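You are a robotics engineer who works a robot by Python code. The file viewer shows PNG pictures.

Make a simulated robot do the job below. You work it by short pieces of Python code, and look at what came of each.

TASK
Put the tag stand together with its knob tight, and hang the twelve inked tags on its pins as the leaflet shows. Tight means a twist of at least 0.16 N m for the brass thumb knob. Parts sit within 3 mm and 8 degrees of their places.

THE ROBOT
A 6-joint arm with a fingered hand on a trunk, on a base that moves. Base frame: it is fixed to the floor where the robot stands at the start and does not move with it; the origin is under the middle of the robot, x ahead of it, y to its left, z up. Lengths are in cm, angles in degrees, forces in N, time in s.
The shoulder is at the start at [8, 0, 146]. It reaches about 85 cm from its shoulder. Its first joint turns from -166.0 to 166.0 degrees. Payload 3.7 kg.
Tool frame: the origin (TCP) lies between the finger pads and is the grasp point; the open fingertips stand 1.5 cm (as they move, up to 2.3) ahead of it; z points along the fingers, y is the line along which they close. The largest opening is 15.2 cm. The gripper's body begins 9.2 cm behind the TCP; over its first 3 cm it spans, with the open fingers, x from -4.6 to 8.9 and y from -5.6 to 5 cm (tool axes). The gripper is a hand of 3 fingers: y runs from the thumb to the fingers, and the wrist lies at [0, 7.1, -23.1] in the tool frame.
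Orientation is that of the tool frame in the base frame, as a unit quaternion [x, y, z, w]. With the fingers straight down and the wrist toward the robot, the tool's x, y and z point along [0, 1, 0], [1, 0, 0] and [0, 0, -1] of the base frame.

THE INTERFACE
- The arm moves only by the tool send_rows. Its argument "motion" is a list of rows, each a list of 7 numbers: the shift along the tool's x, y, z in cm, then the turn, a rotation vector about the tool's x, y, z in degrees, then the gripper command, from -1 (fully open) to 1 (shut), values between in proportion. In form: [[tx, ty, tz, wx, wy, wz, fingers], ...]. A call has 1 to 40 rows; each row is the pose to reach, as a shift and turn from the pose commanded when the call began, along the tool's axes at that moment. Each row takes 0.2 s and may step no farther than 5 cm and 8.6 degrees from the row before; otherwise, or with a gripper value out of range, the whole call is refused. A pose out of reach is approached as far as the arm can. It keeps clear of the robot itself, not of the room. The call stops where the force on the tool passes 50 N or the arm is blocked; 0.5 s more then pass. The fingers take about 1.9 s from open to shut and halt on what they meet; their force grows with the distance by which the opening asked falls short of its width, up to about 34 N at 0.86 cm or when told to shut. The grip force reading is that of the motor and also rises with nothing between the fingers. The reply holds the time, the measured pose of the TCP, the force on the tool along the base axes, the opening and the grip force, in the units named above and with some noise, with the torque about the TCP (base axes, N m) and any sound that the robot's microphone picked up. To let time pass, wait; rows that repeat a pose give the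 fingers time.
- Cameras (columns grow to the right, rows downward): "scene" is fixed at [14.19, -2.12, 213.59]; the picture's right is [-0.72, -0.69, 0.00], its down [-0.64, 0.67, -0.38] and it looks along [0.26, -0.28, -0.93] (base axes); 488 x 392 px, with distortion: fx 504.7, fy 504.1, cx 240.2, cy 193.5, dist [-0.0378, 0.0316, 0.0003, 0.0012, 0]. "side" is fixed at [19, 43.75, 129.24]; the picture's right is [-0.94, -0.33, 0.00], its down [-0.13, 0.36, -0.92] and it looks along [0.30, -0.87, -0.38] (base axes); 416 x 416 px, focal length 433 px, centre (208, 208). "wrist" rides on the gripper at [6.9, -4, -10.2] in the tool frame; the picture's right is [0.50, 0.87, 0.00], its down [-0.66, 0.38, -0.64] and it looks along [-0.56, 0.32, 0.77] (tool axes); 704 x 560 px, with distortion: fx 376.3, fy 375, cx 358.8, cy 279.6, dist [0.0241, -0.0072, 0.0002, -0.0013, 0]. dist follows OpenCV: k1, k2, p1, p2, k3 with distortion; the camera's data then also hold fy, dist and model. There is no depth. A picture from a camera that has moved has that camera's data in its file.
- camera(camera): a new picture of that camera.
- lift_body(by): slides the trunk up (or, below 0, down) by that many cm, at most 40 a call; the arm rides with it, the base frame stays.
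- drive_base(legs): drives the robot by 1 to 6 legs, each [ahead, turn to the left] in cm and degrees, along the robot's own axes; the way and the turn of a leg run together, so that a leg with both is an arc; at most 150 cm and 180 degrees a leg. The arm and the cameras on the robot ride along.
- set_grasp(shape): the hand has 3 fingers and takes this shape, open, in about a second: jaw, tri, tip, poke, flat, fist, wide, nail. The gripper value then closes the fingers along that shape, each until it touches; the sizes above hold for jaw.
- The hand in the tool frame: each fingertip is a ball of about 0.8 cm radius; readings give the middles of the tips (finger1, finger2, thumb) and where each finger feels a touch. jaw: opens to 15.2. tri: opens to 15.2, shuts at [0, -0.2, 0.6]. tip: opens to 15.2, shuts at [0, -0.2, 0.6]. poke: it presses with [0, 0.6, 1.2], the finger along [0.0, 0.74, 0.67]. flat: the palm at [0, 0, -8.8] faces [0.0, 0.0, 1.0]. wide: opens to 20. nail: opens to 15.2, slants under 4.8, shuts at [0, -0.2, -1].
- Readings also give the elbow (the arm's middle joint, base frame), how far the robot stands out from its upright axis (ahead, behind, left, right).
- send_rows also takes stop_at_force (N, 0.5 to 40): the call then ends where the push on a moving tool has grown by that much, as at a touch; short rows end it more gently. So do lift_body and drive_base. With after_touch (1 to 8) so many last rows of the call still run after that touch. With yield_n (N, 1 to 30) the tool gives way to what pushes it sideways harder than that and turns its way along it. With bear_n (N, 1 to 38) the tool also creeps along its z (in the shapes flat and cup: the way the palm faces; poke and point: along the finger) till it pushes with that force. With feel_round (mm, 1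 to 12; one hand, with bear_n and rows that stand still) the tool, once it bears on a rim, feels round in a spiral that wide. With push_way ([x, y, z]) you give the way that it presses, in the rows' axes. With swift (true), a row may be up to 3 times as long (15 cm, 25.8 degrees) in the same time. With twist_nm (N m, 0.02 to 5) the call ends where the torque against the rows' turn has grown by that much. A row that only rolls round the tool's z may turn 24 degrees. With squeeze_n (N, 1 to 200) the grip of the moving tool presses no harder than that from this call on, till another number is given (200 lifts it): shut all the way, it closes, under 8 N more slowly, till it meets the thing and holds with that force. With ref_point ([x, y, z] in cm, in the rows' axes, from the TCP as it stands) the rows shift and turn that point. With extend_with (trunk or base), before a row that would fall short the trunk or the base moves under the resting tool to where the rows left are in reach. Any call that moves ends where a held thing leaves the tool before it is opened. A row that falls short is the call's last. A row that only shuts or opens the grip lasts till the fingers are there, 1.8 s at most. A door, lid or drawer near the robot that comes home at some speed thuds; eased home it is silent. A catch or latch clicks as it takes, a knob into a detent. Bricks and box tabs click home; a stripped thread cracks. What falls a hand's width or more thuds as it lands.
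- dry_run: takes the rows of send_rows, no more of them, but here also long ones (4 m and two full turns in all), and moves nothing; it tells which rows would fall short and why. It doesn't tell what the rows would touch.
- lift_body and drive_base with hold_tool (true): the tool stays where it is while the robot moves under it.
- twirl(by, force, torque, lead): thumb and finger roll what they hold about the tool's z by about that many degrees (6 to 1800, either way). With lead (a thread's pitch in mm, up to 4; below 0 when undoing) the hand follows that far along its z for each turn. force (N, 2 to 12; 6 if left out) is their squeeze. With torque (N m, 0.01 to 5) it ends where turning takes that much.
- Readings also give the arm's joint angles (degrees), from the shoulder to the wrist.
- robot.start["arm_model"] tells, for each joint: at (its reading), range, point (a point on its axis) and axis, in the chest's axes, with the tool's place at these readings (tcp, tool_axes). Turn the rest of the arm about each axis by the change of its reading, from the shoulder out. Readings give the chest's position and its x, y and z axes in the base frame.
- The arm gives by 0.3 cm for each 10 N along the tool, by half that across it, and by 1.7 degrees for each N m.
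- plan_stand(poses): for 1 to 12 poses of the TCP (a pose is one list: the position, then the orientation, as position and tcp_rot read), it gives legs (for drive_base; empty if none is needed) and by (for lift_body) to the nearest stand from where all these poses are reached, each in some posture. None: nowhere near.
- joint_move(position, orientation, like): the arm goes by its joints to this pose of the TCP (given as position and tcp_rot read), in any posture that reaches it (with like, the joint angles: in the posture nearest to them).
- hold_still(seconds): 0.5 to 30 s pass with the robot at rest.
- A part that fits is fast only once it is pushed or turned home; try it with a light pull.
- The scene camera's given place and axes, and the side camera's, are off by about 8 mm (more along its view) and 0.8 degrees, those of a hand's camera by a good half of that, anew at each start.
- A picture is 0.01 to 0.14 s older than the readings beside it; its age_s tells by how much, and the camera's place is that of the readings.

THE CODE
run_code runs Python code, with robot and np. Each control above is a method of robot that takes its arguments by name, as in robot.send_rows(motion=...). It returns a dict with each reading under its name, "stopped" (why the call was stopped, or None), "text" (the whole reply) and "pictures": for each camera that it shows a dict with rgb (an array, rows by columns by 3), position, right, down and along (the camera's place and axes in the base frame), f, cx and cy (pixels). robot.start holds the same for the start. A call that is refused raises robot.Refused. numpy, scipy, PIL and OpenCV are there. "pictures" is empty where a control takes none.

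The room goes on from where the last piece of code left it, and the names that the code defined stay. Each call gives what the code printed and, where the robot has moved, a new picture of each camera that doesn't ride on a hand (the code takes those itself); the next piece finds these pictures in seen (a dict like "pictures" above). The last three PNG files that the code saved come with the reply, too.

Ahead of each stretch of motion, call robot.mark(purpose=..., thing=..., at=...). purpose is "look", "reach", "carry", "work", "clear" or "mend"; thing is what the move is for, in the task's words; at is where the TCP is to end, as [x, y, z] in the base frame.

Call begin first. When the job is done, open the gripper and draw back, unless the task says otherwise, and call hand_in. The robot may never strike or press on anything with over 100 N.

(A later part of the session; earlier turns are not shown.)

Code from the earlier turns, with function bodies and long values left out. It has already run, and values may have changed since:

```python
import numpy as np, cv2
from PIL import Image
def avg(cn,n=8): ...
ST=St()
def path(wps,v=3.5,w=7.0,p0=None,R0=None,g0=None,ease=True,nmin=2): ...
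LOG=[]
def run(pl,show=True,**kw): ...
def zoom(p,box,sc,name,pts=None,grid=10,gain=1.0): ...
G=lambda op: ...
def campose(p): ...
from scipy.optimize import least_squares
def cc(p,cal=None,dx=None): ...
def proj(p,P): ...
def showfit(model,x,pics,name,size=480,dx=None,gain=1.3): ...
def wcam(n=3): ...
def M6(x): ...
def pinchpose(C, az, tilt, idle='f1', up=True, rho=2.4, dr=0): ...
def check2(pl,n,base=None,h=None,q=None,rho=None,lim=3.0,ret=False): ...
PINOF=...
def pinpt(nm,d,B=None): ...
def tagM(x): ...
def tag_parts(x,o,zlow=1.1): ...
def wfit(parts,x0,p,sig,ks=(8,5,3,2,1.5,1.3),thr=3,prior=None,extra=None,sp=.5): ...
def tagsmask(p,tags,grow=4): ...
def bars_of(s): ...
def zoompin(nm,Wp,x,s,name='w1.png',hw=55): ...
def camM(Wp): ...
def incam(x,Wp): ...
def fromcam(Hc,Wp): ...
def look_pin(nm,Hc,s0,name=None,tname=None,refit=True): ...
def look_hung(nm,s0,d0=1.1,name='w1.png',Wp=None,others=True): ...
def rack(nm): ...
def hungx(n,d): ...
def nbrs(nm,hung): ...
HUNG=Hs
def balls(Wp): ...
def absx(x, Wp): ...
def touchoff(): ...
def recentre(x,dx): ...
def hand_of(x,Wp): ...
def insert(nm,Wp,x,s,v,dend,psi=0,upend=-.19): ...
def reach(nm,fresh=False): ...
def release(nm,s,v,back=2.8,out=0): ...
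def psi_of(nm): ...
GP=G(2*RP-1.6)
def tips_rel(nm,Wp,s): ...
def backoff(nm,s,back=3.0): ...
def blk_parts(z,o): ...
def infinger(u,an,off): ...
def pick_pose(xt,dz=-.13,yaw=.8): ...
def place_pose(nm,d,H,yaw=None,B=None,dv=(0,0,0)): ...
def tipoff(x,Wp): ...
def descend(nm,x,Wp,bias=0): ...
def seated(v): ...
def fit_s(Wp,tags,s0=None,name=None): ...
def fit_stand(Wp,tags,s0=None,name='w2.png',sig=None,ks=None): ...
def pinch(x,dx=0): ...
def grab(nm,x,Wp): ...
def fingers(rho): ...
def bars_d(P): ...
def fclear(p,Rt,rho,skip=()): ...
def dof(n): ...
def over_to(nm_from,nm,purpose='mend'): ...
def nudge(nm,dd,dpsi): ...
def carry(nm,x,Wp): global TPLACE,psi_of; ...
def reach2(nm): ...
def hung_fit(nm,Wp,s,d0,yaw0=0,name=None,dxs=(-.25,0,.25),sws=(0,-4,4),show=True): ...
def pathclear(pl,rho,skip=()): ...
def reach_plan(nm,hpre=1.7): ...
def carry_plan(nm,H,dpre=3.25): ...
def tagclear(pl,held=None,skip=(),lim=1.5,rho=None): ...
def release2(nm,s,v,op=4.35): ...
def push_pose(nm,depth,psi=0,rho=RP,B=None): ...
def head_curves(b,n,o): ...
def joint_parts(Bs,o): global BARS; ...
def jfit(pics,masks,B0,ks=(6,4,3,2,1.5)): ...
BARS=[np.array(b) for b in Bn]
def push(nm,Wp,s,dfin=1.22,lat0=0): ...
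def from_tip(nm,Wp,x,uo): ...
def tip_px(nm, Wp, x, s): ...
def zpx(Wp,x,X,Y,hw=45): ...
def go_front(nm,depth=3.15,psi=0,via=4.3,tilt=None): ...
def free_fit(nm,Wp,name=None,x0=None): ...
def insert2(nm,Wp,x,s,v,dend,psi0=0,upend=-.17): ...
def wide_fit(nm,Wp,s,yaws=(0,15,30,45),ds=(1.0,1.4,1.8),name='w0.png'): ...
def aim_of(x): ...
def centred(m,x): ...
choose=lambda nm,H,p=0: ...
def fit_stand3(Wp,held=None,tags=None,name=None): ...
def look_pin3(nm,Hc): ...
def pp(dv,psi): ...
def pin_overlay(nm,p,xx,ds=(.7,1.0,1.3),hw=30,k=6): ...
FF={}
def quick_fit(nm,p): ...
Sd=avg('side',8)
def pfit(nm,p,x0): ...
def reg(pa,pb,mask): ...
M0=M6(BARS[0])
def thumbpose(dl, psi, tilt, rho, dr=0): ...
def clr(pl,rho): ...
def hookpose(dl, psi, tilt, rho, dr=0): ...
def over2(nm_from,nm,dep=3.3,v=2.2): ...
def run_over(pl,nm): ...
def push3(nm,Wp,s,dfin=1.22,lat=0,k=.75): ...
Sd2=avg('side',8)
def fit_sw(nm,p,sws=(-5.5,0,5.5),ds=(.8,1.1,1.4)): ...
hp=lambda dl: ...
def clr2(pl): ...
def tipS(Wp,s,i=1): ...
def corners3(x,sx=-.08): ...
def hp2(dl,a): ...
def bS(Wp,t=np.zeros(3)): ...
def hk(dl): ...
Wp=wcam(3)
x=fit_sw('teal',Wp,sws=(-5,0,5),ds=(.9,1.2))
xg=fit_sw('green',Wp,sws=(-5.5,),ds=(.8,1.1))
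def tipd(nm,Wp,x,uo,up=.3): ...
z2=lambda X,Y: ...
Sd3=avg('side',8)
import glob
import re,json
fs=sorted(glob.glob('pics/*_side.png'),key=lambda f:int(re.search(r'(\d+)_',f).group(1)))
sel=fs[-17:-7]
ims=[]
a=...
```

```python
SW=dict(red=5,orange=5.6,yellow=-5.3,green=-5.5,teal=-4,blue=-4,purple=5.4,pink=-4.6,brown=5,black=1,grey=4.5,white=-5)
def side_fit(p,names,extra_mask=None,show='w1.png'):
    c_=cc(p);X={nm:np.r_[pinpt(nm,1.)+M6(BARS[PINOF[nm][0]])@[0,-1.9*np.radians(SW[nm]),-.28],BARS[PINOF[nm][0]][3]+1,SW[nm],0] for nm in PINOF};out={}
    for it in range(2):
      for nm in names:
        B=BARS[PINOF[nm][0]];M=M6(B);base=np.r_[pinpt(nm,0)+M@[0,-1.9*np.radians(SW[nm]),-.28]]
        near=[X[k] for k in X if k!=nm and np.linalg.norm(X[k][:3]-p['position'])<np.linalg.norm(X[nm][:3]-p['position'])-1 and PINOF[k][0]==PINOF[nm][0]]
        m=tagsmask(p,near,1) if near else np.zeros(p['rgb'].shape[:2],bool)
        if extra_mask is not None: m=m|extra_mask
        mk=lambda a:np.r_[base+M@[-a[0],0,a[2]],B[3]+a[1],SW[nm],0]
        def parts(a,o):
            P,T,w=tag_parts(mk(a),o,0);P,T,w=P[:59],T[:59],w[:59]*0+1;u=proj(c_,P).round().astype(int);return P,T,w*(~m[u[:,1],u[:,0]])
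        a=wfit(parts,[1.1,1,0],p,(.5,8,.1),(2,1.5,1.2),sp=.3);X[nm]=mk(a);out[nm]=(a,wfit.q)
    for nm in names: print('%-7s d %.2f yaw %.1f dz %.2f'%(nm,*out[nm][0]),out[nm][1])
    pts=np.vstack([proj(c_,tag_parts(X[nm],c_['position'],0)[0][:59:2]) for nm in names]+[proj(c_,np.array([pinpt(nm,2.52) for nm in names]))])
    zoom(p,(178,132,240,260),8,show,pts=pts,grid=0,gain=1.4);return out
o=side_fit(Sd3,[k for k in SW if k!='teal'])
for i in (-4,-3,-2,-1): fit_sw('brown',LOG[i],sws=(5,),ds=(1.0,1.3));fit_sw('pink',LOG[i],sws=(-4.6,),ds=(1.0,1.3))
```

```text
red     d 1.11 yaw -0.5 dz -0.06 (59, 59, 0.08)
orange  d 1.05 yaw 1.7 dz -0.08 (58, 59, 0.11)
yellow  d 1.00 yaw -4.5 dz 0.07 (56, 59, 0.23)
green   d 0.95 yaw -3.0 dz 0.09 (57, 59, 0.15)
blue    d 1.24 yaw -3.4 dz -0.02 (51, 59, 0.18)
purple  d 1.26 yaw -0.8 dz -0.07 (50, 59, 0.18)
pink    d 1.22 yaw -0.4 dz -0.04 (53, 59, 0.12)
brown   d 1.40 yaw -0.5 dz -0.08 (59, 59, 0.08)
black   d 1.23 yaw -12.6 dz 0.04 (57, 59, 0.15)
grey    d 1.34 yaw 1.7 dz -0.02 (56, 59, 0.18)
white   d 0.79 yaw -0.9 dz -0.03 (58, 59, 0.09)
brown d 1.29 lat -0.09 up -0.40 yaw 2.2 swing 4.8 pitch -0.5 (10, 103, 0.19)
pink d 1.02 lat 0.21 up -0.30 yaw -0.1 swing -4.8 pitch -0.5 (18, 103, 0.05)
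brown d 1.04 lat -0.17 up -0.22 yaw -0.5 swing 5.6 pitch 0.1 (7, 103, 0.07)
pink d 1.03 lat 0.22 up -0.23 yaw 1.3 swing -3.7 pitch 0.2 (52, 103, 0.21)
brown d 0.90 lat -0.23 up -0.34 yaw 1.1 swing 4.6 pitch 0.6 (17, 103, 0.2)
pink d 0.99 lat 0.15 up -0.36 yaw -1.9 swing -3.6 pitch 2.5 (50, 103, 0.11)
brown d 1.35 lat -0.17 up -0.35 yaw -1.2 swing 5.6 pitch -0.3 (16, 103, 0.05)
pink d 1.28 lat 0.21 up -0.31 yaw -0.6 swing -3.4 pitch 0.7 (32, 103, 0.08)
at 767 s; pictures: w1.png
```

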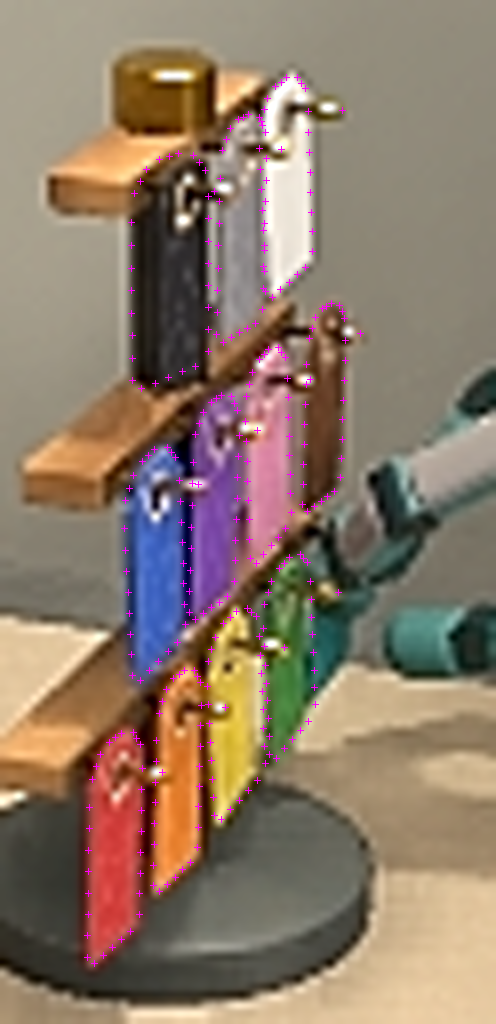

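```python
c_=cc(Sd3)
for nm in ('black','grey','white','brown'):
    print(nm,proj(c_,np.array([pinpt(nm,d) for d in (0,1,2.52)])).round(1).tolist())
Sd4=avg('side',24)
pts=proj(c_,np.array([pinpt(nm,d) for nm in PINOF for d in (0,1,2.52)]))
zoom(Sd4,(186,136,228,200),18,'w1.png',pts=pts,grid=0,gain=1.4)
print(PINOF)
```

```text
black [[193.1, 154.1], [197.5, 154.6], [204.3, 155.4]]
grey [[201.8, 149.0], [206.1, 149.4], [212.7, 150.1]]
white [[209.8, 144.2], [214.0, 144.7], [220.3, 145.3]]
brown [[212.3, 172.1], [216.4, 172.5], [222.6, 173.2]]
{'red': (0, 0), 'orange': (0, 1), 'yellow': (0, 2), 'green': (0, 3), 'teal': (0, 4), 'blue': (1, 0), 'purple': (1, 1), 'pink': (1, 2), 'brown': (1, 3), 'black': (2, 0), 'grey': (2, 1), 'white': (2, 2)}
at 767 s; pictures: w1.png
```

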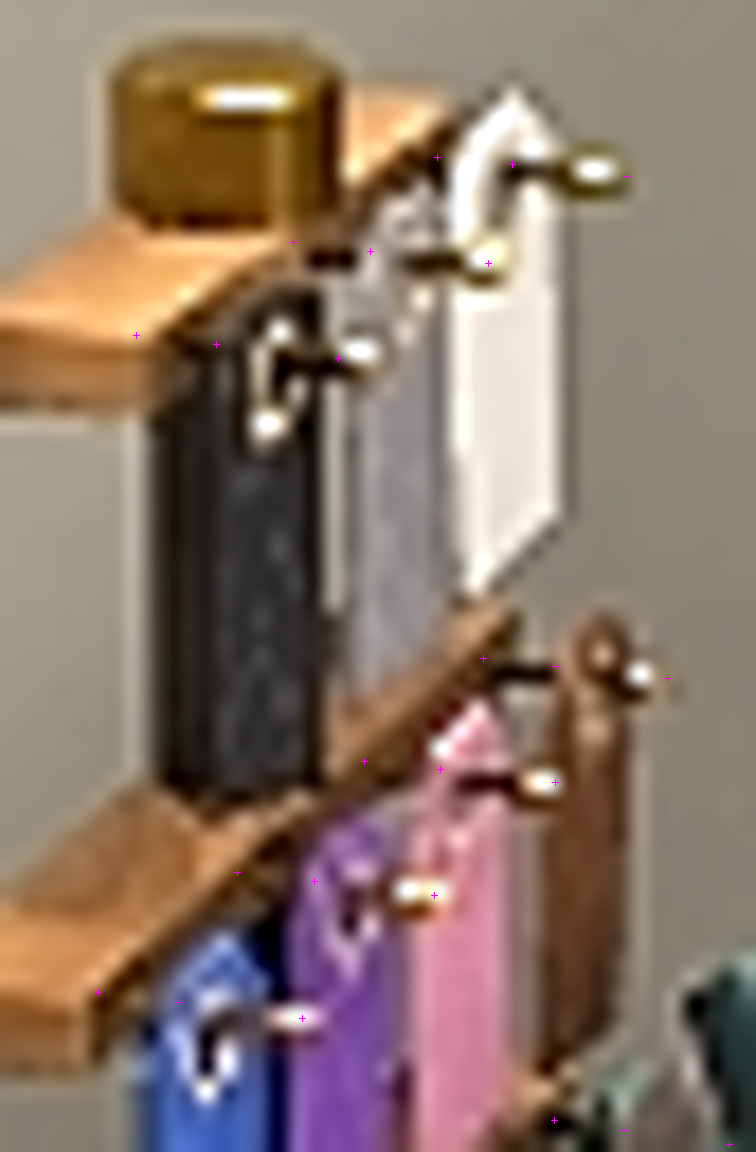

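```python
fs=sorted(glob.glob('pics/*_side.png'),key=lambda f:int(re.search(r'(\d+)_',f).group(1)))
ids=np.array([int(re.search(r'(\d+)_',f).group(1)) for f in fs])
def edge_x(a,y0,y1,x0,x1):
    g=a[y0:y1,x0:x1].astype(float);g=(g[...,0]-g[...,2]).mean(0)   # wood is red minus blue
    lo,hi=g[:2].mean(),g[-2:].mean()
    if hi-lo<15: return np.nan
    return x0+(1-np.clip((g-lo)/(hi-lo),0,1)).sum()
rows=[]
for f,i in zip(fs,ids):
    if i<500: continue
    a=np.array(Image.open(f).convert('RGB'))
    rows.append((i,edge_x(a,155,158,179,190),edge_x(a,191,194,176,187),edge_x(a,227,230,171,182)))
rows=np.array(rows)
im=np.full((750,1300,3),255,np.uint8)
for k,(c0,col) in enumerate(((184,(200,0,0)),(181,(0,150,0)),(176,(0,0,200)))):
    for d in (-2,-1,0,1,2): cv2.line(im,(0,int(125+250*k-d*45)),(1300,int(125+250*k-d*45)),(220,220,220),1)
    for r_ in rows:
        if np.isfinite(r_[k+1]): cv2.circle(im,(int((r_[0]-500)/1520*1280),int(125+250*k-(r_[k+1]-c0)*45)),2,col,-1)
for i in range(600,2000,200): cv2.putText(im,str(i),(int((i-500)/1520*1280),745),cv2.FONT_HERSHEY_SIMPLEX,.5,(0,0,0),1)
Image.fromarray(im).save('w1.png')
sel=[fs[np.searchsorted(ids,i)] for i in range(700,2000,110)]
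ims=[]
for f in sel[:12]:
    a=np.array(Image.open(f).convert('RGB').crop((170,125,250,260)).resize((200,338),Image.BICUBIC));a=np.clip(a*1.4,0,255).astype(np.uint8);cv2.putText(a,f[5:-9],(130,16),cv2.FONT_HERSHEY_SIMPLEX,.55,(255,255,0),1);ims.append(a)
Image.fromarray(np.vstack([np.hstack(ims[:6]),np.hstack(ims[6:12])])).save('w2.png')
```

```text
at 767 s; pictures: w1.png, w2.png
```

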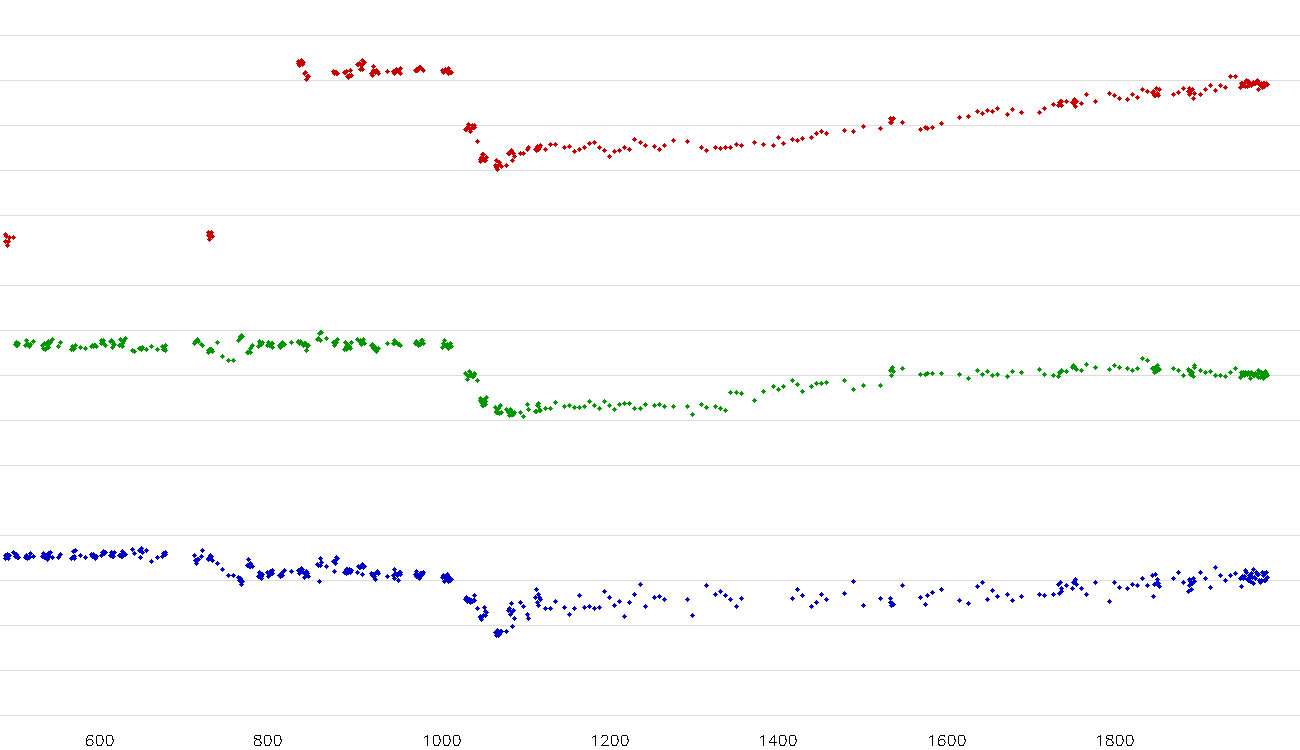

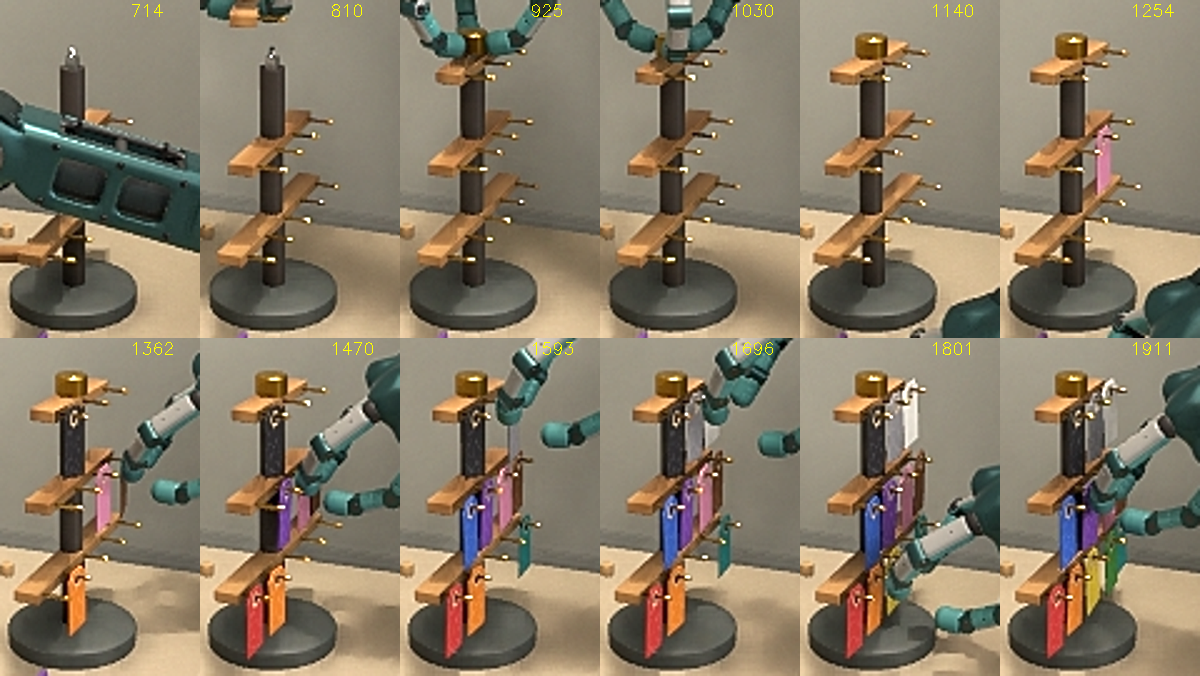

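```python
KC=np.array([50.83,-41.35,105.6]);c=[]
for i,p in enumerate(LOG):
    dv=KC-p['position'];dist=np.linalg.norm(dv)
    if dv@np.array(p['along'])/dist<.65 or dist>32: continue
    u=proj(cc(p),KC[None])[0]
    if not(15<u[0]<690 and 15<u[1]<545): continue
    r_=int(376*1.2/dist);pt=p['rgb'][max(0,int(u[1])-r_):int(u[1])+r_,max(0,int(u[0])-r_):int(u[0])+r_].astype(float)
    br=((pt[...,0]>1.1*pt[...,1])&(pt[...,1]>1.8*pt[...,2])).mean()
    if br>.25: c.append((i,dist,u,br))
print([(i,round(d),round(b,2)) for i,d,u,b in c])
sel=c if len(c)<=20 else [c[int(k)] for k in np.linspace(0,len(c)-1,20)]
ims=[]
for i,dist,u,b in sel:
    h=int(376*2.6/dist);a=np.array(Image.fromarray(LOG[i]['rgb']).crop((int(u[0])-h,int(u[1])-h,int(u[0])+h,int(u[1])+h)).resize((260,260),Image.BICUBIC));a=np.clip(a*1.4,0,255).astype(np.uint8);cv2.putText(a,str(i),(4,16),cv2.FONT_HERSHEY_SIMPLEX,.55,(255,255,255),1);ims.append(a)
while len(ims)%5: ims.append(ims[0]*0)
Image.fromarray(np.vstack([np.hstack(ims[k:k+5]) for k in range(0,len(ims),5)])).save('w1.png')
```

```text
[(38, 14, np.float64(0.26)), (39, 14, np.float64(0.27)), (76, 13, np.float64(0.93)), (77, 12, np.float64(0.94)), (78, 13, np.float64(0.99)), (79, 13, np.float64(0.99)), (80, 13, np.float64(0.86)), (81, 13, np.float64(0.88)), (82, 13, np.float64(0.87)), (83, 12, np.float64(0.89)), (84, 12, np.float64(0.91)), (99, 20, np.float64(0.34)), (100, 18, np.float64(0.55)), (101, 17, np.float64(0.71)), (102, 17, np.float64(0.55)), (103, 19, np.float64(0.47)), (115, 16, np.float64(0.82)), (116, 14, np.float64(0.71)), (117, 17, np.float64(0.63)), (121, 22, np.float64(0.77)), (122, 21, np.float64(0.75)), (123, 21, np.float64(0.78)), (124, 20, np.float64(0.77)), (125, 22, np.float64(0.76)), (142, 18, np.float64(0.3)), (143, 18, np.float64(0.37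)), (144, 20, np.float64(0.55)), (165, 15, np.float64(0.45)), (167, 16, np.float64(0.26)), (168, 19, np.float64(0.45)), (172, 20, np.float64(0.77)), (173, 18, np.float64(0.77)), (174, 19, np.float64(0.74)), (175, 18, np.float64(0.34)), (176, 20, np.float64(0.72)), (177, 19, np.float64(0.59)), (178, 18, np.float64(0.33)), (179, 20, np.float64(0.75)), (181, 16, np.float64(0.25)), (182, 18, np.float64(0.49)), (218, 19, np.float64(0.32)), (219, 18, np.float64(0.28)), (220, 21, np.float64(0.77)), (221, 20, np.float64(0.72))]
at 767 s; pictures: w1.png
```

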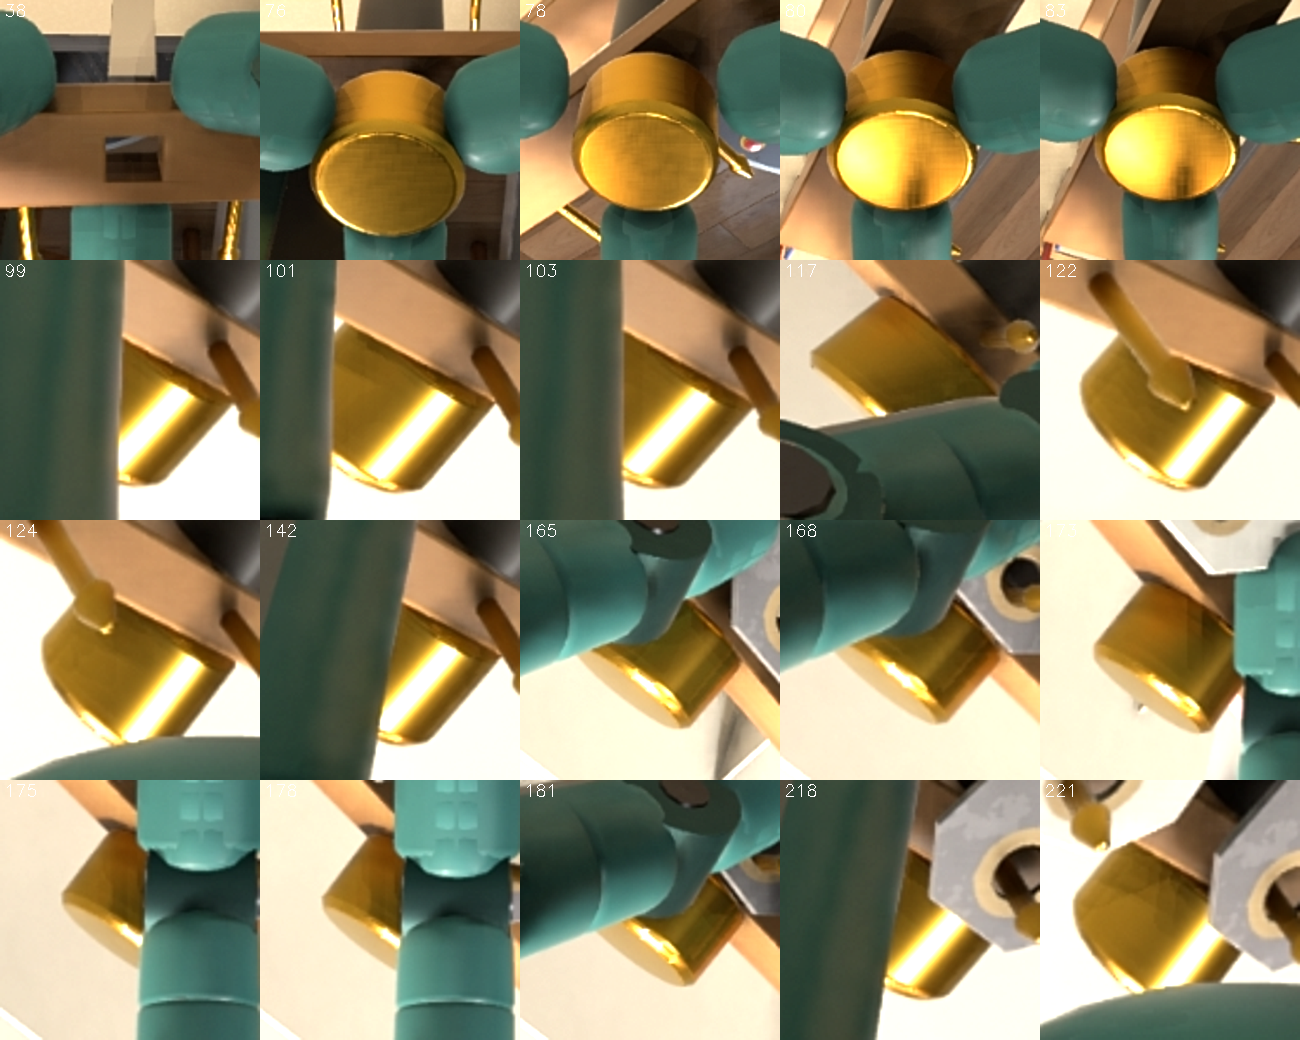

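```python
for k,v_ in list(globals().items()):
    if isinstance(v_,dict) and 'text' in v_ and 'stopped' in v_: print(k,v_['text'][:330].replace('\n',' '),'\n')
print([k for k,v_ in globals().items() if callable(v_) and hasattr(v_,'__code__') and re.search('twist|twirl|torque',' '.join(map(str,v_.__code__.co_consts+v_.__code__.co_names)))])
for i in range(74,87):
    p=LOG[i];print(i,p['tp'].round(2),np.degrees(np.arctan2(p['tR'][1,0],p['tR'][0,0])).round(1),np.hypot(*p['tips'][:,:2].T).round(2))
```

```text
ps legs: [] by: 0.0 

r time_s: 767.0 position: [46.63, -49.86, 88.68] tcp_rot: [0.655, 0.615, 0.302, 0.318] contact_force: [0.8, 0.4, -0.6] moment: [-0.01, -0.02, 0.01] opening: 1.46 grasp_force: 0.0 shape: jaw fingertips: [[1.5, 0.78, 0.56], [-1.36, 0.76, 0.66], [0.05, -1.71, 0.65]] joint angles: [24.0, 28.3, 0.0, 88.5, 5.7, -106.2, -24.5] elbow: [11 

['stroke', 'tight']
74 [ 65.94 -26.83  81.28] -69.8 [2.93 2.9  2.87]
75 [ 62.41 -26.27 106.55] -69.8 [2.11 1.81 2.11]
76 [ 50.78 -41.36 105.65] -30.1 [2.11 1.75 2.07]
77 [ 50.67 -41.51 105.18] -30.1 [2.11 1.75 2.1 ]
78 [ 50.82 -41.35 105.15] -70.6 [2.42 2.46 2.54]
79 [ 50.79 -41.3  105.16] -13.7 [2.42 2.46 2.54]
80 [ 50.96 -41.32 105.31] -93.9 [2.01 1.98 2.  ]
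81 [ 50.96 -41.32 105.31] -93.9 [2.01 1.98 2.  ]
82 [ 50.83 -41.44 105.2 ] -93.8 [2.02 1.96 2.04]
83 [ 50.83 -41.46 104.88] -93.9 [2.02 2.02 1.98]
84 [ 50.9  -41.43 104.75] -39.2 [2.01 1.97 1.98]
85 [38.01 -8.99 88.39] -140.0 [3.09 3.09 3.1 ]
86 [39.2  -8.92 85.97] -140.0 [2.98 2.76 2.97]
at 767 s; pictures: none, as the robot has not moved
```

```python
ims=[]
for i in (80,82,83,84):
    p=LOG[i];u=proj(cc(p),np.array([[50.83,-41.35,106.5]]))[0].astype(int)
    ims.append(np.array(Image.fromarray(p['rgb']).crop((u[0]-110,u[1]-130,u[0]+110,u[1]+90)).resize((660,660),Image.BICUBIC)))
Image.fromarray(np.vstack([np.hstack(ims[:2]),np.hstack(ims[2:])])).save('w1.png')
```

```text
at 767 s; pictures: w1.png
```

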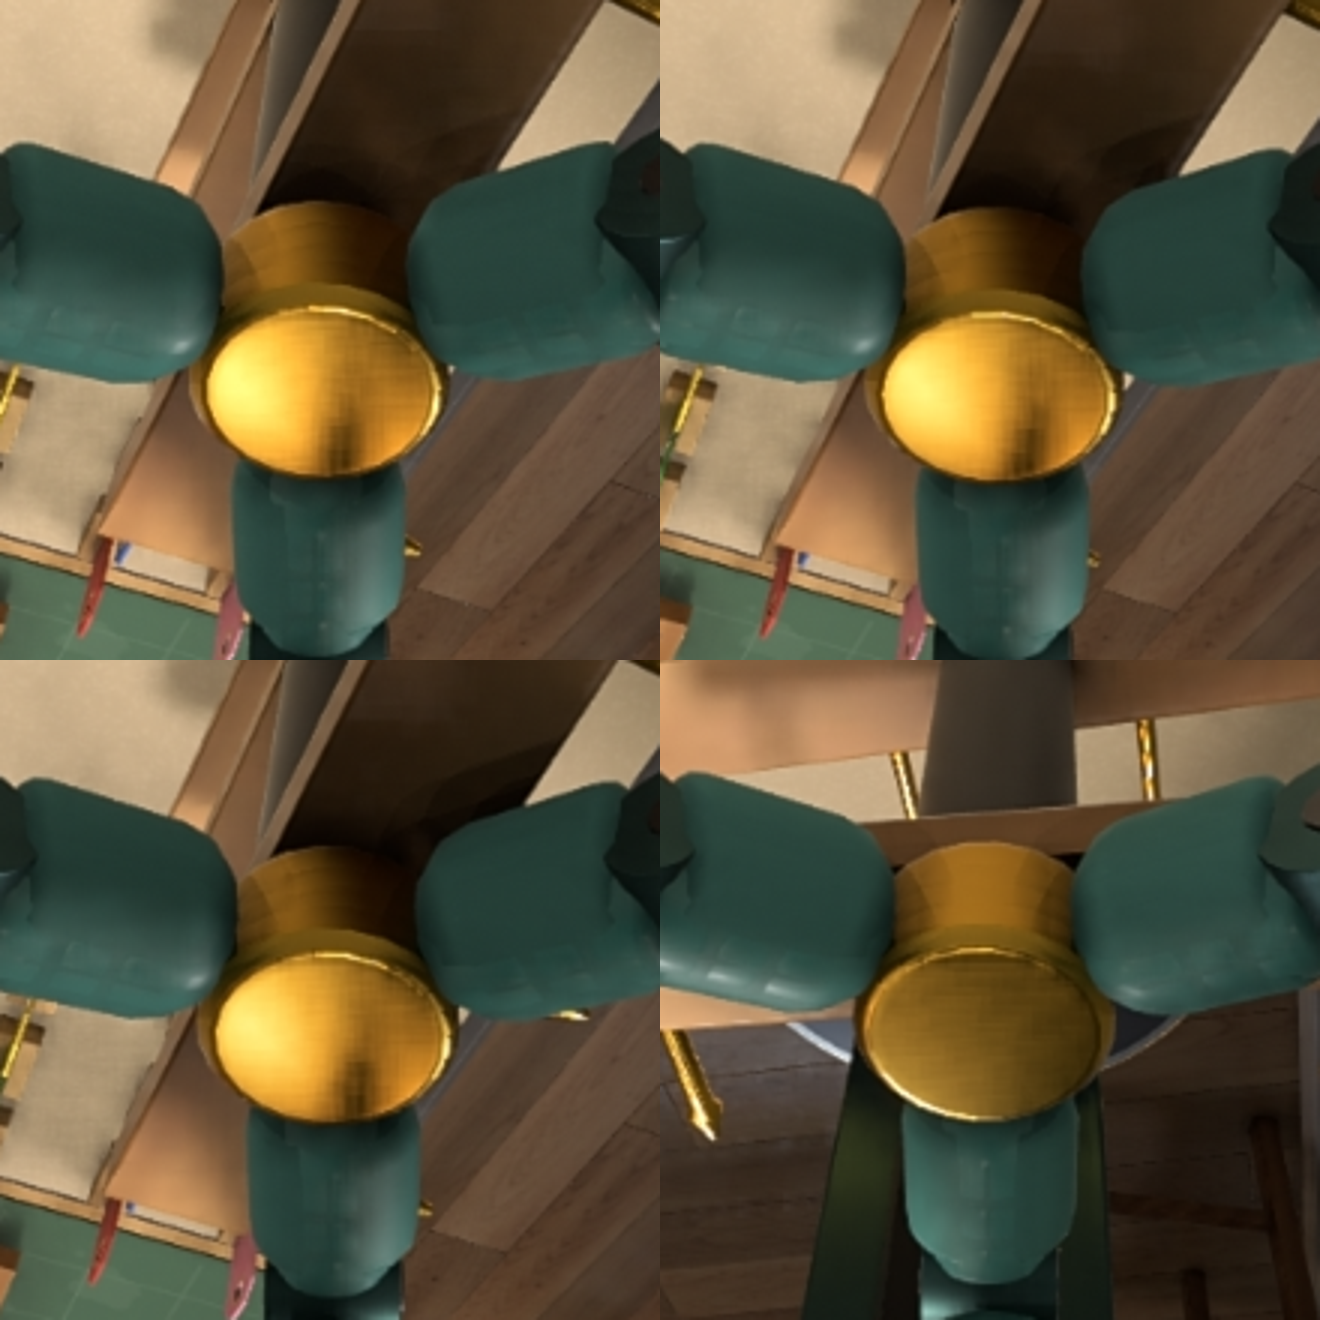

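```python
ax=M0@[1,0,0];p0=ST.cp.copy()
_,R1=hookpose((0,0,90),2,57,2.5,6)
P1=np.array([41.8,-49.6,96.0])
pl=[(p0-ax*.35,ST.cR,GP),(p0-ax*1.0,ST.cR,GP)]+path([(p0-ax*2.6+[0,0,.3],None,G(2.6)),(P1,R1,G(7))],v=2.2,p0=p0-ax*1.0,ease=False)
print(check2(pl,3,lim=3.5));clr2(pl)
cam=P1+R1@[6.9,-4,-10.2];print(cam.round(1))
pp=dict(Wp);Mc=np.array([Wp['right'],Wp['down'],Wp['along']])@campose(Wp)[1]@R1.T
pp['position']=cam;pp['right'],pp['down'],pp['along']=Mc
print({nm:proj(cc(pp),np.array([pinpt(nm,1),pinpt(nm,2.52)])).round(0).tolist() for nm in('teal','green','brown','pink','white')})
```

```text
row 6 no IK [ 41.8 -49.6  96. ]
7 rows; qmin [  24.   23.    0.   90.    6. -115.  -32.] qmax [  28.   28.    0.  107.    7. -106.  -25.] end [  28.   23.    0.  107.    7. -115.  -32.] 
   {'bars': (-0.7, 30, 0)}
False
[ 46.3 -49.7  88.6] {'bar': (1.06, 0), 'pins': (0.23, 16), 'teal': (-0.84, 16), 'green': (0.29, 0)}
[ 45.7 -49.7  88.6] {'pins': (0.25, 16), 'teal': (-0.42, 16), 'green': (0.84, 0)}
[ 44.  -49.6  88.9] {'teal': (1.19, 16)}
[ 43.1 -49.6  89.8] {}
[ 42.4 -49.6  91.3] {}
[ 42.  -49.6  93.4] {}
[ 41.8 -49.6  96. ] {}
[ 30.7 -43.1  97.6]
Traceback (most recent call last):
  File "code359", line 9, in <module>
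    print({nm:proj(cc(pp),np.array([pinpt(nm,1),pinpt(nm,2.52)])).round(0).tolist() for nm in('teal','green','brown','pink','white')})
              ~~~~^^^^^^^^^^^^^^^^^^^^^^^^^^^^^^^^^^^^^^^^^^^^^^^
  File "code25", line 35, in proj
    K,d,M,o=cam(p);q=(np.atleast_2d(np.array(P,float))-o)@M.T
            ~~~^^^
TypeError: 'numpy.ndarray' object is not callable
at 767 s; pictures: none, as the robot has not moved
```

```python
import linecache,ast
hits=[]
for fn in [k for k in linecache.cache if re.fullmatch(r'code\d+',k)]:
    src=''.join(linecache.getlines(fn))
    if re.search(r'^def cam\(',src,re.M):
        for nd in ast.parse(src).body:
            if isinstance(nd,ast.FunctionDef) and nd.name=='cam': hits.append((int(fn[4:]),ast.get_source_segment(src,nd)))
hits.sort();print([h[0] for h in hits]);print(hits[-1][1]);exec(hits[-1][1],globals())
print(proj(cc(Wp),pinpt('teal',2.52)[None]))
# any other helper that my recent variables may have shadowed
defs=set()
for fn in [k for k in linecache.cache if re.fullmatch(r'code\d+',k)]:
    defs|=set(re.findall(r'^def (\w+)\(',''.join(linecache.getlines(fn)),re.M))
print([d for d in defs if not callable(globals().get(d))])
```

```text
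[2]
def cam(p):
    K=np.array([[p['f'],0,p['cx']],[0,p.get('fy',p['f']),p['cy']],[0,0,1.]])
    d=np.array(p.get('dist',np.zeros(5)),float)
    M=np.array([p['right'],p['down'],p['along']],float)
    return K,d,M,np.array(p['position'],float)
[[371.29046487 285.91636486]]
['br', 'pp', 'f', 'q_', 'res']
at 767 s; pictures: none, as the robot has not moved
```

```python
def viewfrom(P1,R1,names=('teal','green','brown','pink','white')):
    cp_=P1+R1@[6.9,-4,-10.2];pv=dict(Wp);Mc=np.array([Wp['right'],Wp['down'],Wp['along']])@campose(Wp)[1]@R1.T
    pv['position']=cp_;pv['right'],pv['down'],pv['along']=Mc
    print(cp_.round(1),{nm:proj(cc(pv),np.array([pinpt(nm,1),pinpt(nm,2.52)])).round(0).astype(int).tolist() for nm in names})
for psi,tl,dr,P1 in ((5,50,30,[41.5,-49.,94.5]),(5,55,25,[41.5,-49.,95.5]),(5,45,40,[41.5,-49.,93.5]),(8,52,30,[42.,-49.5,93.5])):
    _,R1=hookpose((0,0,90),psi,tl,2.5,dr);P1=np.array(P1)
    pl=[(p0-ax*.35,ST.cR,GP),(p0-ax*1.0,ST.cR,GP)]+path([(p0-ax*2.6+[0,0,.3],None,G(2.6)),(P1,R1,G(8))],v=2.2,p0=p0-ax*1.0,ease=False)
    print(psi,tl,dr,check2(pl,3,lim=3.5));viewfrom(P1,R1)
clr2(pl)
```

```text
8 rows; qmin [  24.   23.    0.   90.   -9. -112.  -59.] qmax [  25.   28.    0.  110.    6. -106.  -25.] end [  24.   24.    0.  110.   -9. -112.  -59.] 
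   {'bars': (-0.7, 30, 0)}
5 50 30 True
[ 29.1 -45.6  95.8] {'teal': [[335, 187], [326, 181]], 'green': [[411, 149], [407, 140]], 'brown': [[424, 295], [421, 298]], 'pink': [[508, 263], [512, 263]], 'white': [[526, 416], [534, 430]]}
7 rows; qmin [  24.   22.    0.   90.   -3. -112.  -54.] qmax [  26.   28.    0.  113.    6. -106.  -25.] end [  26.   22.    0.  113.   -3. -112.  -54.] 
   {'bars': (-0.7, 30, 0)}
5 55 25 True
[ 29.2 -45.   96. ] {'teal': [[320, 161], [309, 155]], 'green': [[393, 113], [387, 104]], 'brown': [[420, 262], [416, 265]], 'pink': [[501, 221], [504, 220]], 'white': [[530, 371], [536, 382]]}
10 rows; qmin [  22.   23.    0.   90.  -16. -111.  -69.] qmax [  25.   28.    0.  109.    6. -106.  -25.] end [  22.   24.    0.  109.  -16. -109.  -69.] 
   {'bars': (-0.7, 30, 0)}
5 45 40 True
[ 28.9 -46.9  95.4] {'teal': [[340, 214], [334, 206]], 'green': [[419, 191], [419, 182]], 'brown': [[412, 334], [410, 336]], 'pink': [[497, 314], [503, 315]], 'white': [[497, 471], [505, 486]]}
8 rows; qmin [  24.   22.    0.   90.   -6. -109.  -62.] qmax [  26.   28.    0.  108.    6. -106.  -25.] end [  26.   23.    0.  108.   -6. -107.  -62.] 
   {'bars': (-0.7, 30, 0)}
8 52 30 True
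[ 29.4 -46.8  94.3] {'teal': [[339, 197], [331, 192]], 'green': [[418, 159], [417, 150]], 'brown': [[432, 309], [431, 313]], 'pink': [[517, 276], [524, 277]], 'white': [[536, 430], [547, 445]]}
[ 46.3 -49.7  88.6] {'bar': (1.06, 0), 'pins': (0.23, 16), 'teal': (-0.84, 16), 'green': (0.29, 0)}
[ 45.7 -49.7  88.6] {'pins': (0.25, 16), 'teal': (-0.42, 16), 'green': (0.84, 0)}
[ 43.9 -49.6  89. ] {}
[ 43.2 -49.6  89.6] {}
[ 42.7 -49.5  90.4] {}
[ 42.3 -49.5  91.2] {}
[ 42.1 -49.5  92.3] {}
[ 42.  -49.5  93.5] {}
at 767 s; pictures: none, as the robot has not moved
```

```python
_,R1=hookpose((0,0,90),5,50,2.5,30);P1=np.array([41.5,-49.,94.5])
pl=[(p0-ax*.35,ST.cR,GP),(p0-ax*1.0,ST.cR,GP)]+path([(p0-ax*2.6+[0,0,.3],None,G(2.6)),(P1,R1,G(8))],v=2.2,p0=p0-ax*1.0,ease=False)
assert check2(pl,3,lim=3.5);clr2(pl[2:])
robot.mark(purpose='clear',thing='teal tag',at=P1.tolist())
r=run(pl,show=False);print('stopped',r['stopped'],r.get('touch'),'err',(ST.p-ST.cp).round(2))
Wp=wcam(5);Image.fromarray(Wp['rgb']).save('w1.png');ims=[];n=len(LOG)
for nm in ('teal','green','brown','pink','white','yellow'):
    xx=fit_sw(nm,Wp,sws=(SW[nm],) if nm!='teal' else (-5,0,5),ds=(.7,1.0,1.3));FF[nm,n-1]=xx;ims.append(pin_overlay(nm,Wp,xx,hw=24,k=8))
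Image.fromarray(np.vstack([np.hstack(ims[i*3:i*3+3]) for i in range(2)])).save('w0.png')
Sd5=avg('side',16);zoom(Sd5,(178,132,240,260),8,'w2.png',grid=0,gain=1.4)
```

```text
8 rows; qmin [  24.   23.    0.   90.   -9. -112.  -59.] qmax [  25.   28.    0.  110.    6. -106.  -25.] end [  24.   24.    0.  110.   -9. -112.  -59.] 
   {'bars': (-0.7, 30, 0)}
[ 43.9 -49.6  89. ] {}
[ 43.1 -49.5  89.7] {}
[ 42.4 -49.4  90.5] {}
[ 41.9 -49.3  91.6] {}
[ 41.6 -49.1  92.9] {}
[ 41.5 -49.   94.5] {}
stopped None None err [-0.13 -0.21  0.2 ]
teal d 0.87 lat 0.33 up -0.39 yaw -1.9 swing -5.7 pitch -0.6 (103, 103, 0.09)
green d 0.93 lat 0.36 up -0.37 yaw 2.3 swing -5.4 pitch -0.6 (103, 103, 0.08)
brown d 1.30 lat -0.06 up -0.37 yaw -0.7 swing 5.3 pitch -1.1 (101, 103, 0.11)
pink d 1.02 lat 0.29 up -0.34 yaw 1.9 swing -4.8 pitch -0.3 (21, 103, 0.17)
white d 1.27 lat 0.26 up -0.40 yaw -0.3 swing -4.9 pitch -0.5 (13, 103, 0.1)
yellow d 1.01 lat 0.34 up -0.33 yaw 2.6 swing -5.2 pitch -0.9 (100, 103, 0.12)
Traceback (most recent call last):
  File "code362", line 10, in <module>
    Sd5=avg('side',16);zoom(Sd5,(178,132,240,260),8,'w2.png',grid=0,gain=1.4)
                       ~~~~^^^^^^^^^^^^^^^^^^^^^^^^^^^^^^^^^^^^^^^^^^^^^^^^^^
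  File "code21", line 10, in zoom
    im=cv2.resize(br(p['rgb'][y0:y1,x0:x1],gain),None,fx=sc,fy=sc,interpolation=cv2.INTER_CUBIC)
                  ~~^^^^^^^^^^^^^^^^^^^^^^^^^^^^
TypeError: 'numpy.float64' object is not callable
at 769 s; pictures: scene, side, w1.png, w0.png
```

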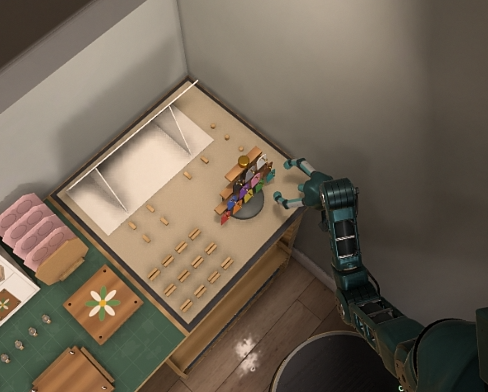

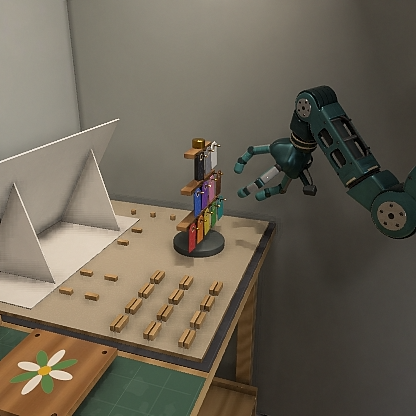

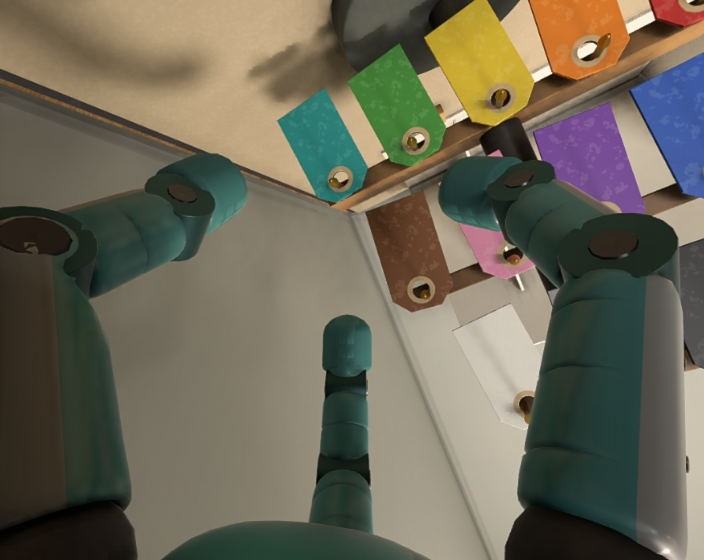

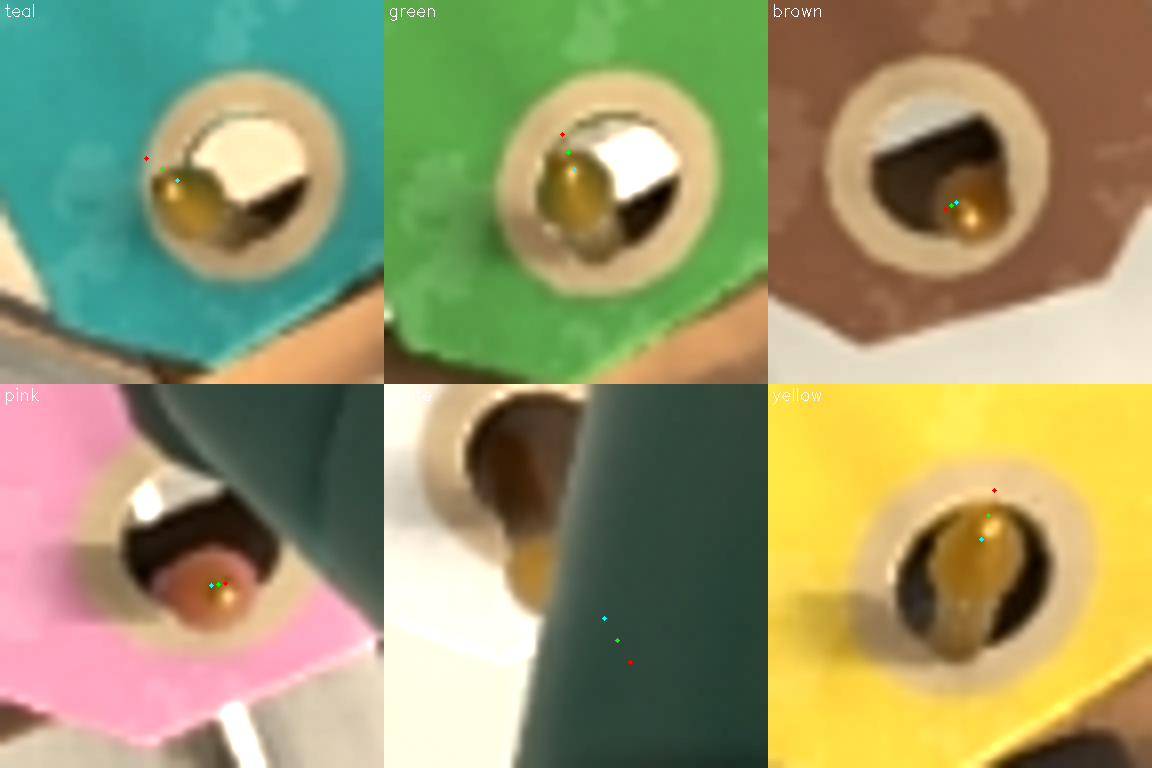

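```python
def restore(name):
    hits=[]
    for fn in [k for k in linecache.cache if re.fullmatch(r'code\d+',k)]:
        src=''.join(linecache.getlines(fn))
        if re.search(r'^def %s\('%name,src,re.M):
            hits+=[(int(fn[4:]),ast.get_source_segment(src,nd)) for nd in ast.parse(src).body if isinstance(nd,ast.FunctionDef) and nd.name==name]
    exec(max(hits)[1],globals())
restore('br')
HUNG['teal']=FF['teal',n-1].copy()+[0,-.15,.1,0,0,0];HUNG['brown']=FF['brown',n-1].copy()+[0,-.12,.1,0,0,0]
M1=M6(BARS[1])
def frontpose(dep,tilt=62,lat=-.08,z=-.42,rho=1.66):
    _,Rt=pinchpose([0,0,0],BARS[1][3]+1.0,tilt,'th',up=False,rho=rho)
    return pinpt('brown',dep)+M1@[0,lat,z]-Rt@[0,(rho+.283)*.5,.46],Rt
Pf,Rf=frontpose(3.3);Pg,_=frontpose(4.4)
pl=path([(Pg-[0,-.1,.1],Rf,GP),(Pf-[0,-.1,.1],Rf,GP)],v=1.3,w=7.5)
print(check2(pl,3,lim=3.5));clr2(pl);print([round(g,2) for _,_,g in pl])
```

```text
8 rows; qmin [  24.   24.    0.  105.   -8. -115.  -57.] qmax [  26.   25.    0.  111.   12. -111.  -26.] end [  26.   25.    0.  105.   12. -111.  -26.] 
   {'bars': (-0.2, 30, 7)}
True
[ 41.5 -48.9  94.7] {}
[ 41.7 -48.6  95. ] {}
[ 42.2 -48.3  95.3] {}
[ 42.8 -48.1  95.5] {}
[ 43.5 -47.9  95.7] {}
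[ 44.3 -47.9  95.8] {}
[ 45.1 -47.9  95.8] {'pins': (0.82, 16)}
[ 45.5 -47.9  95.8] {'pins': (0.6, 16), 'brown': (0.88, 16)}
[np.float64(0.0), np.float64(0.12), np.float64(0.29), np.float64(0.45), np.float64(0.61), np.float64(0.77), np.float64(0.79), np.float64(0.79)]
at 769 s; pictures: none, as the robot has not moved
```

```python
Pf,Rf=frontpose(3.3,66);Pg,_=frontpose(4.4,66)
pl=path([(Pg-[0,-.1,.1],Rf,GP),(Pf-[0,-.1,.1],Rf,GP)],v=1.2,w=7.5)
ok=check2(pl,3,lim=3.5);clr2(pl);assert ok
robot.mark(purpose='mend',thing='brown tag',at=Pf.round(1).tolist())
r=run(pl,show=False);print('stopped',r['stopped'],r.get('touch'),'err',(ST.p-ST.cp).round(2),ST.q)
Wp=wcam(4);Image.fromarray(Wp['rgb']).save('w1.png');print(np.hypot(*Wp['tips'][:,:2].T).round(2),'cam-cmd',(campose(Wp)[0]-ST.cp).round(2))
def sph(Wp,nm):
    c_,Rc=campose(Wp);t=Wp['tips'];u=t[:,:2]/np.hypot(*t[:,:2].T)[:,None];S=c_+np.c_[t[:,:2]+.283*u,t[:,2]-.14]@Rc.T
    return ((S-pinpt(nm,0))@M6(BARS[PINOF[nm][0]])*[-1,1,1]).round(2)
print(sph(Wp,'brown'))
xb=fit_sw('brown',Wp,sws=(5.3,),ds=(1.1,1.3));showfit(lambda x,c_:tag_parts(x,c_['position'],0)[:2],xb,[Wp],'w0.png',600)
xp=fit_sw('pink',Wp,sws=(-4.8,),ds=(.9,1.1));xq=fit_sw('purple',Wp,sws=(5.3,),ds=(.9,1.1))
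c_=cc(Wp);zoom(Wp,(330,130,530,330),5,'w2.png',pts=proj(c_,np.array([pinpt(k,d) for k in('brown','pink') for d in(1.95,2.52)])),grid=0,gain=1.4)
```

```text
8 rows; qmin [  24.   21.    0.  106.   -7. -113.  -57.] qmax [  27.   24.    0.  111.   14. -106.  -26.] end [  27.   23.    0.  106.   14. -106.  -26.] 
   {'bars': (-0.3, 30, 7)}
[ 41.6 -48.9  94.6] {}
[ 41.8 -48.6  94.9] {}
[ 42.2 -48.3  95.3] {}
[ 42.9 -48.1  95.5] {}
[ 43.6 -47.9  95.7] {}
[ 44.4 -47.9  95.7] {}
[ 45.1 -47.9  95.7] {'pins': (0.81, 16)}
[ 45.5 -47.9  95.7] {'pins': (0.6, 16), 'brown': (0.87, 16)}
stopped None None err [-0.09 -0.17  0.06] [  26.9   22.6    0.   106.3   14.5 -106.2  -26.1]
[1.59 1.57 1.59] cam-cmd [-0.04 -0.2  -0.03]
[[ 3.39  1.43 -0.55]
 [ 3.28 -1.8  -0.65]
 [ 4.58 -0.25 -3.11]]
brown d 1.13 lat -0.21 up -0.32 yaw -1.5 swing 5.1 pitch -0.2 (30, 103, 0.07)
pink d 1.09 lat 0.15 up -0.30 yaw -1.4 swing -3.5 pitch -1.2 (98, 103, 0.29)
purple d 1.09 lat -0.18 up -0.32 yaw 0.6 swing 5.3 pitch -0.2 (61, 103, 0.18)
at 771 s; pictures: scene, side, w1.png, w0.png, w2.png
```

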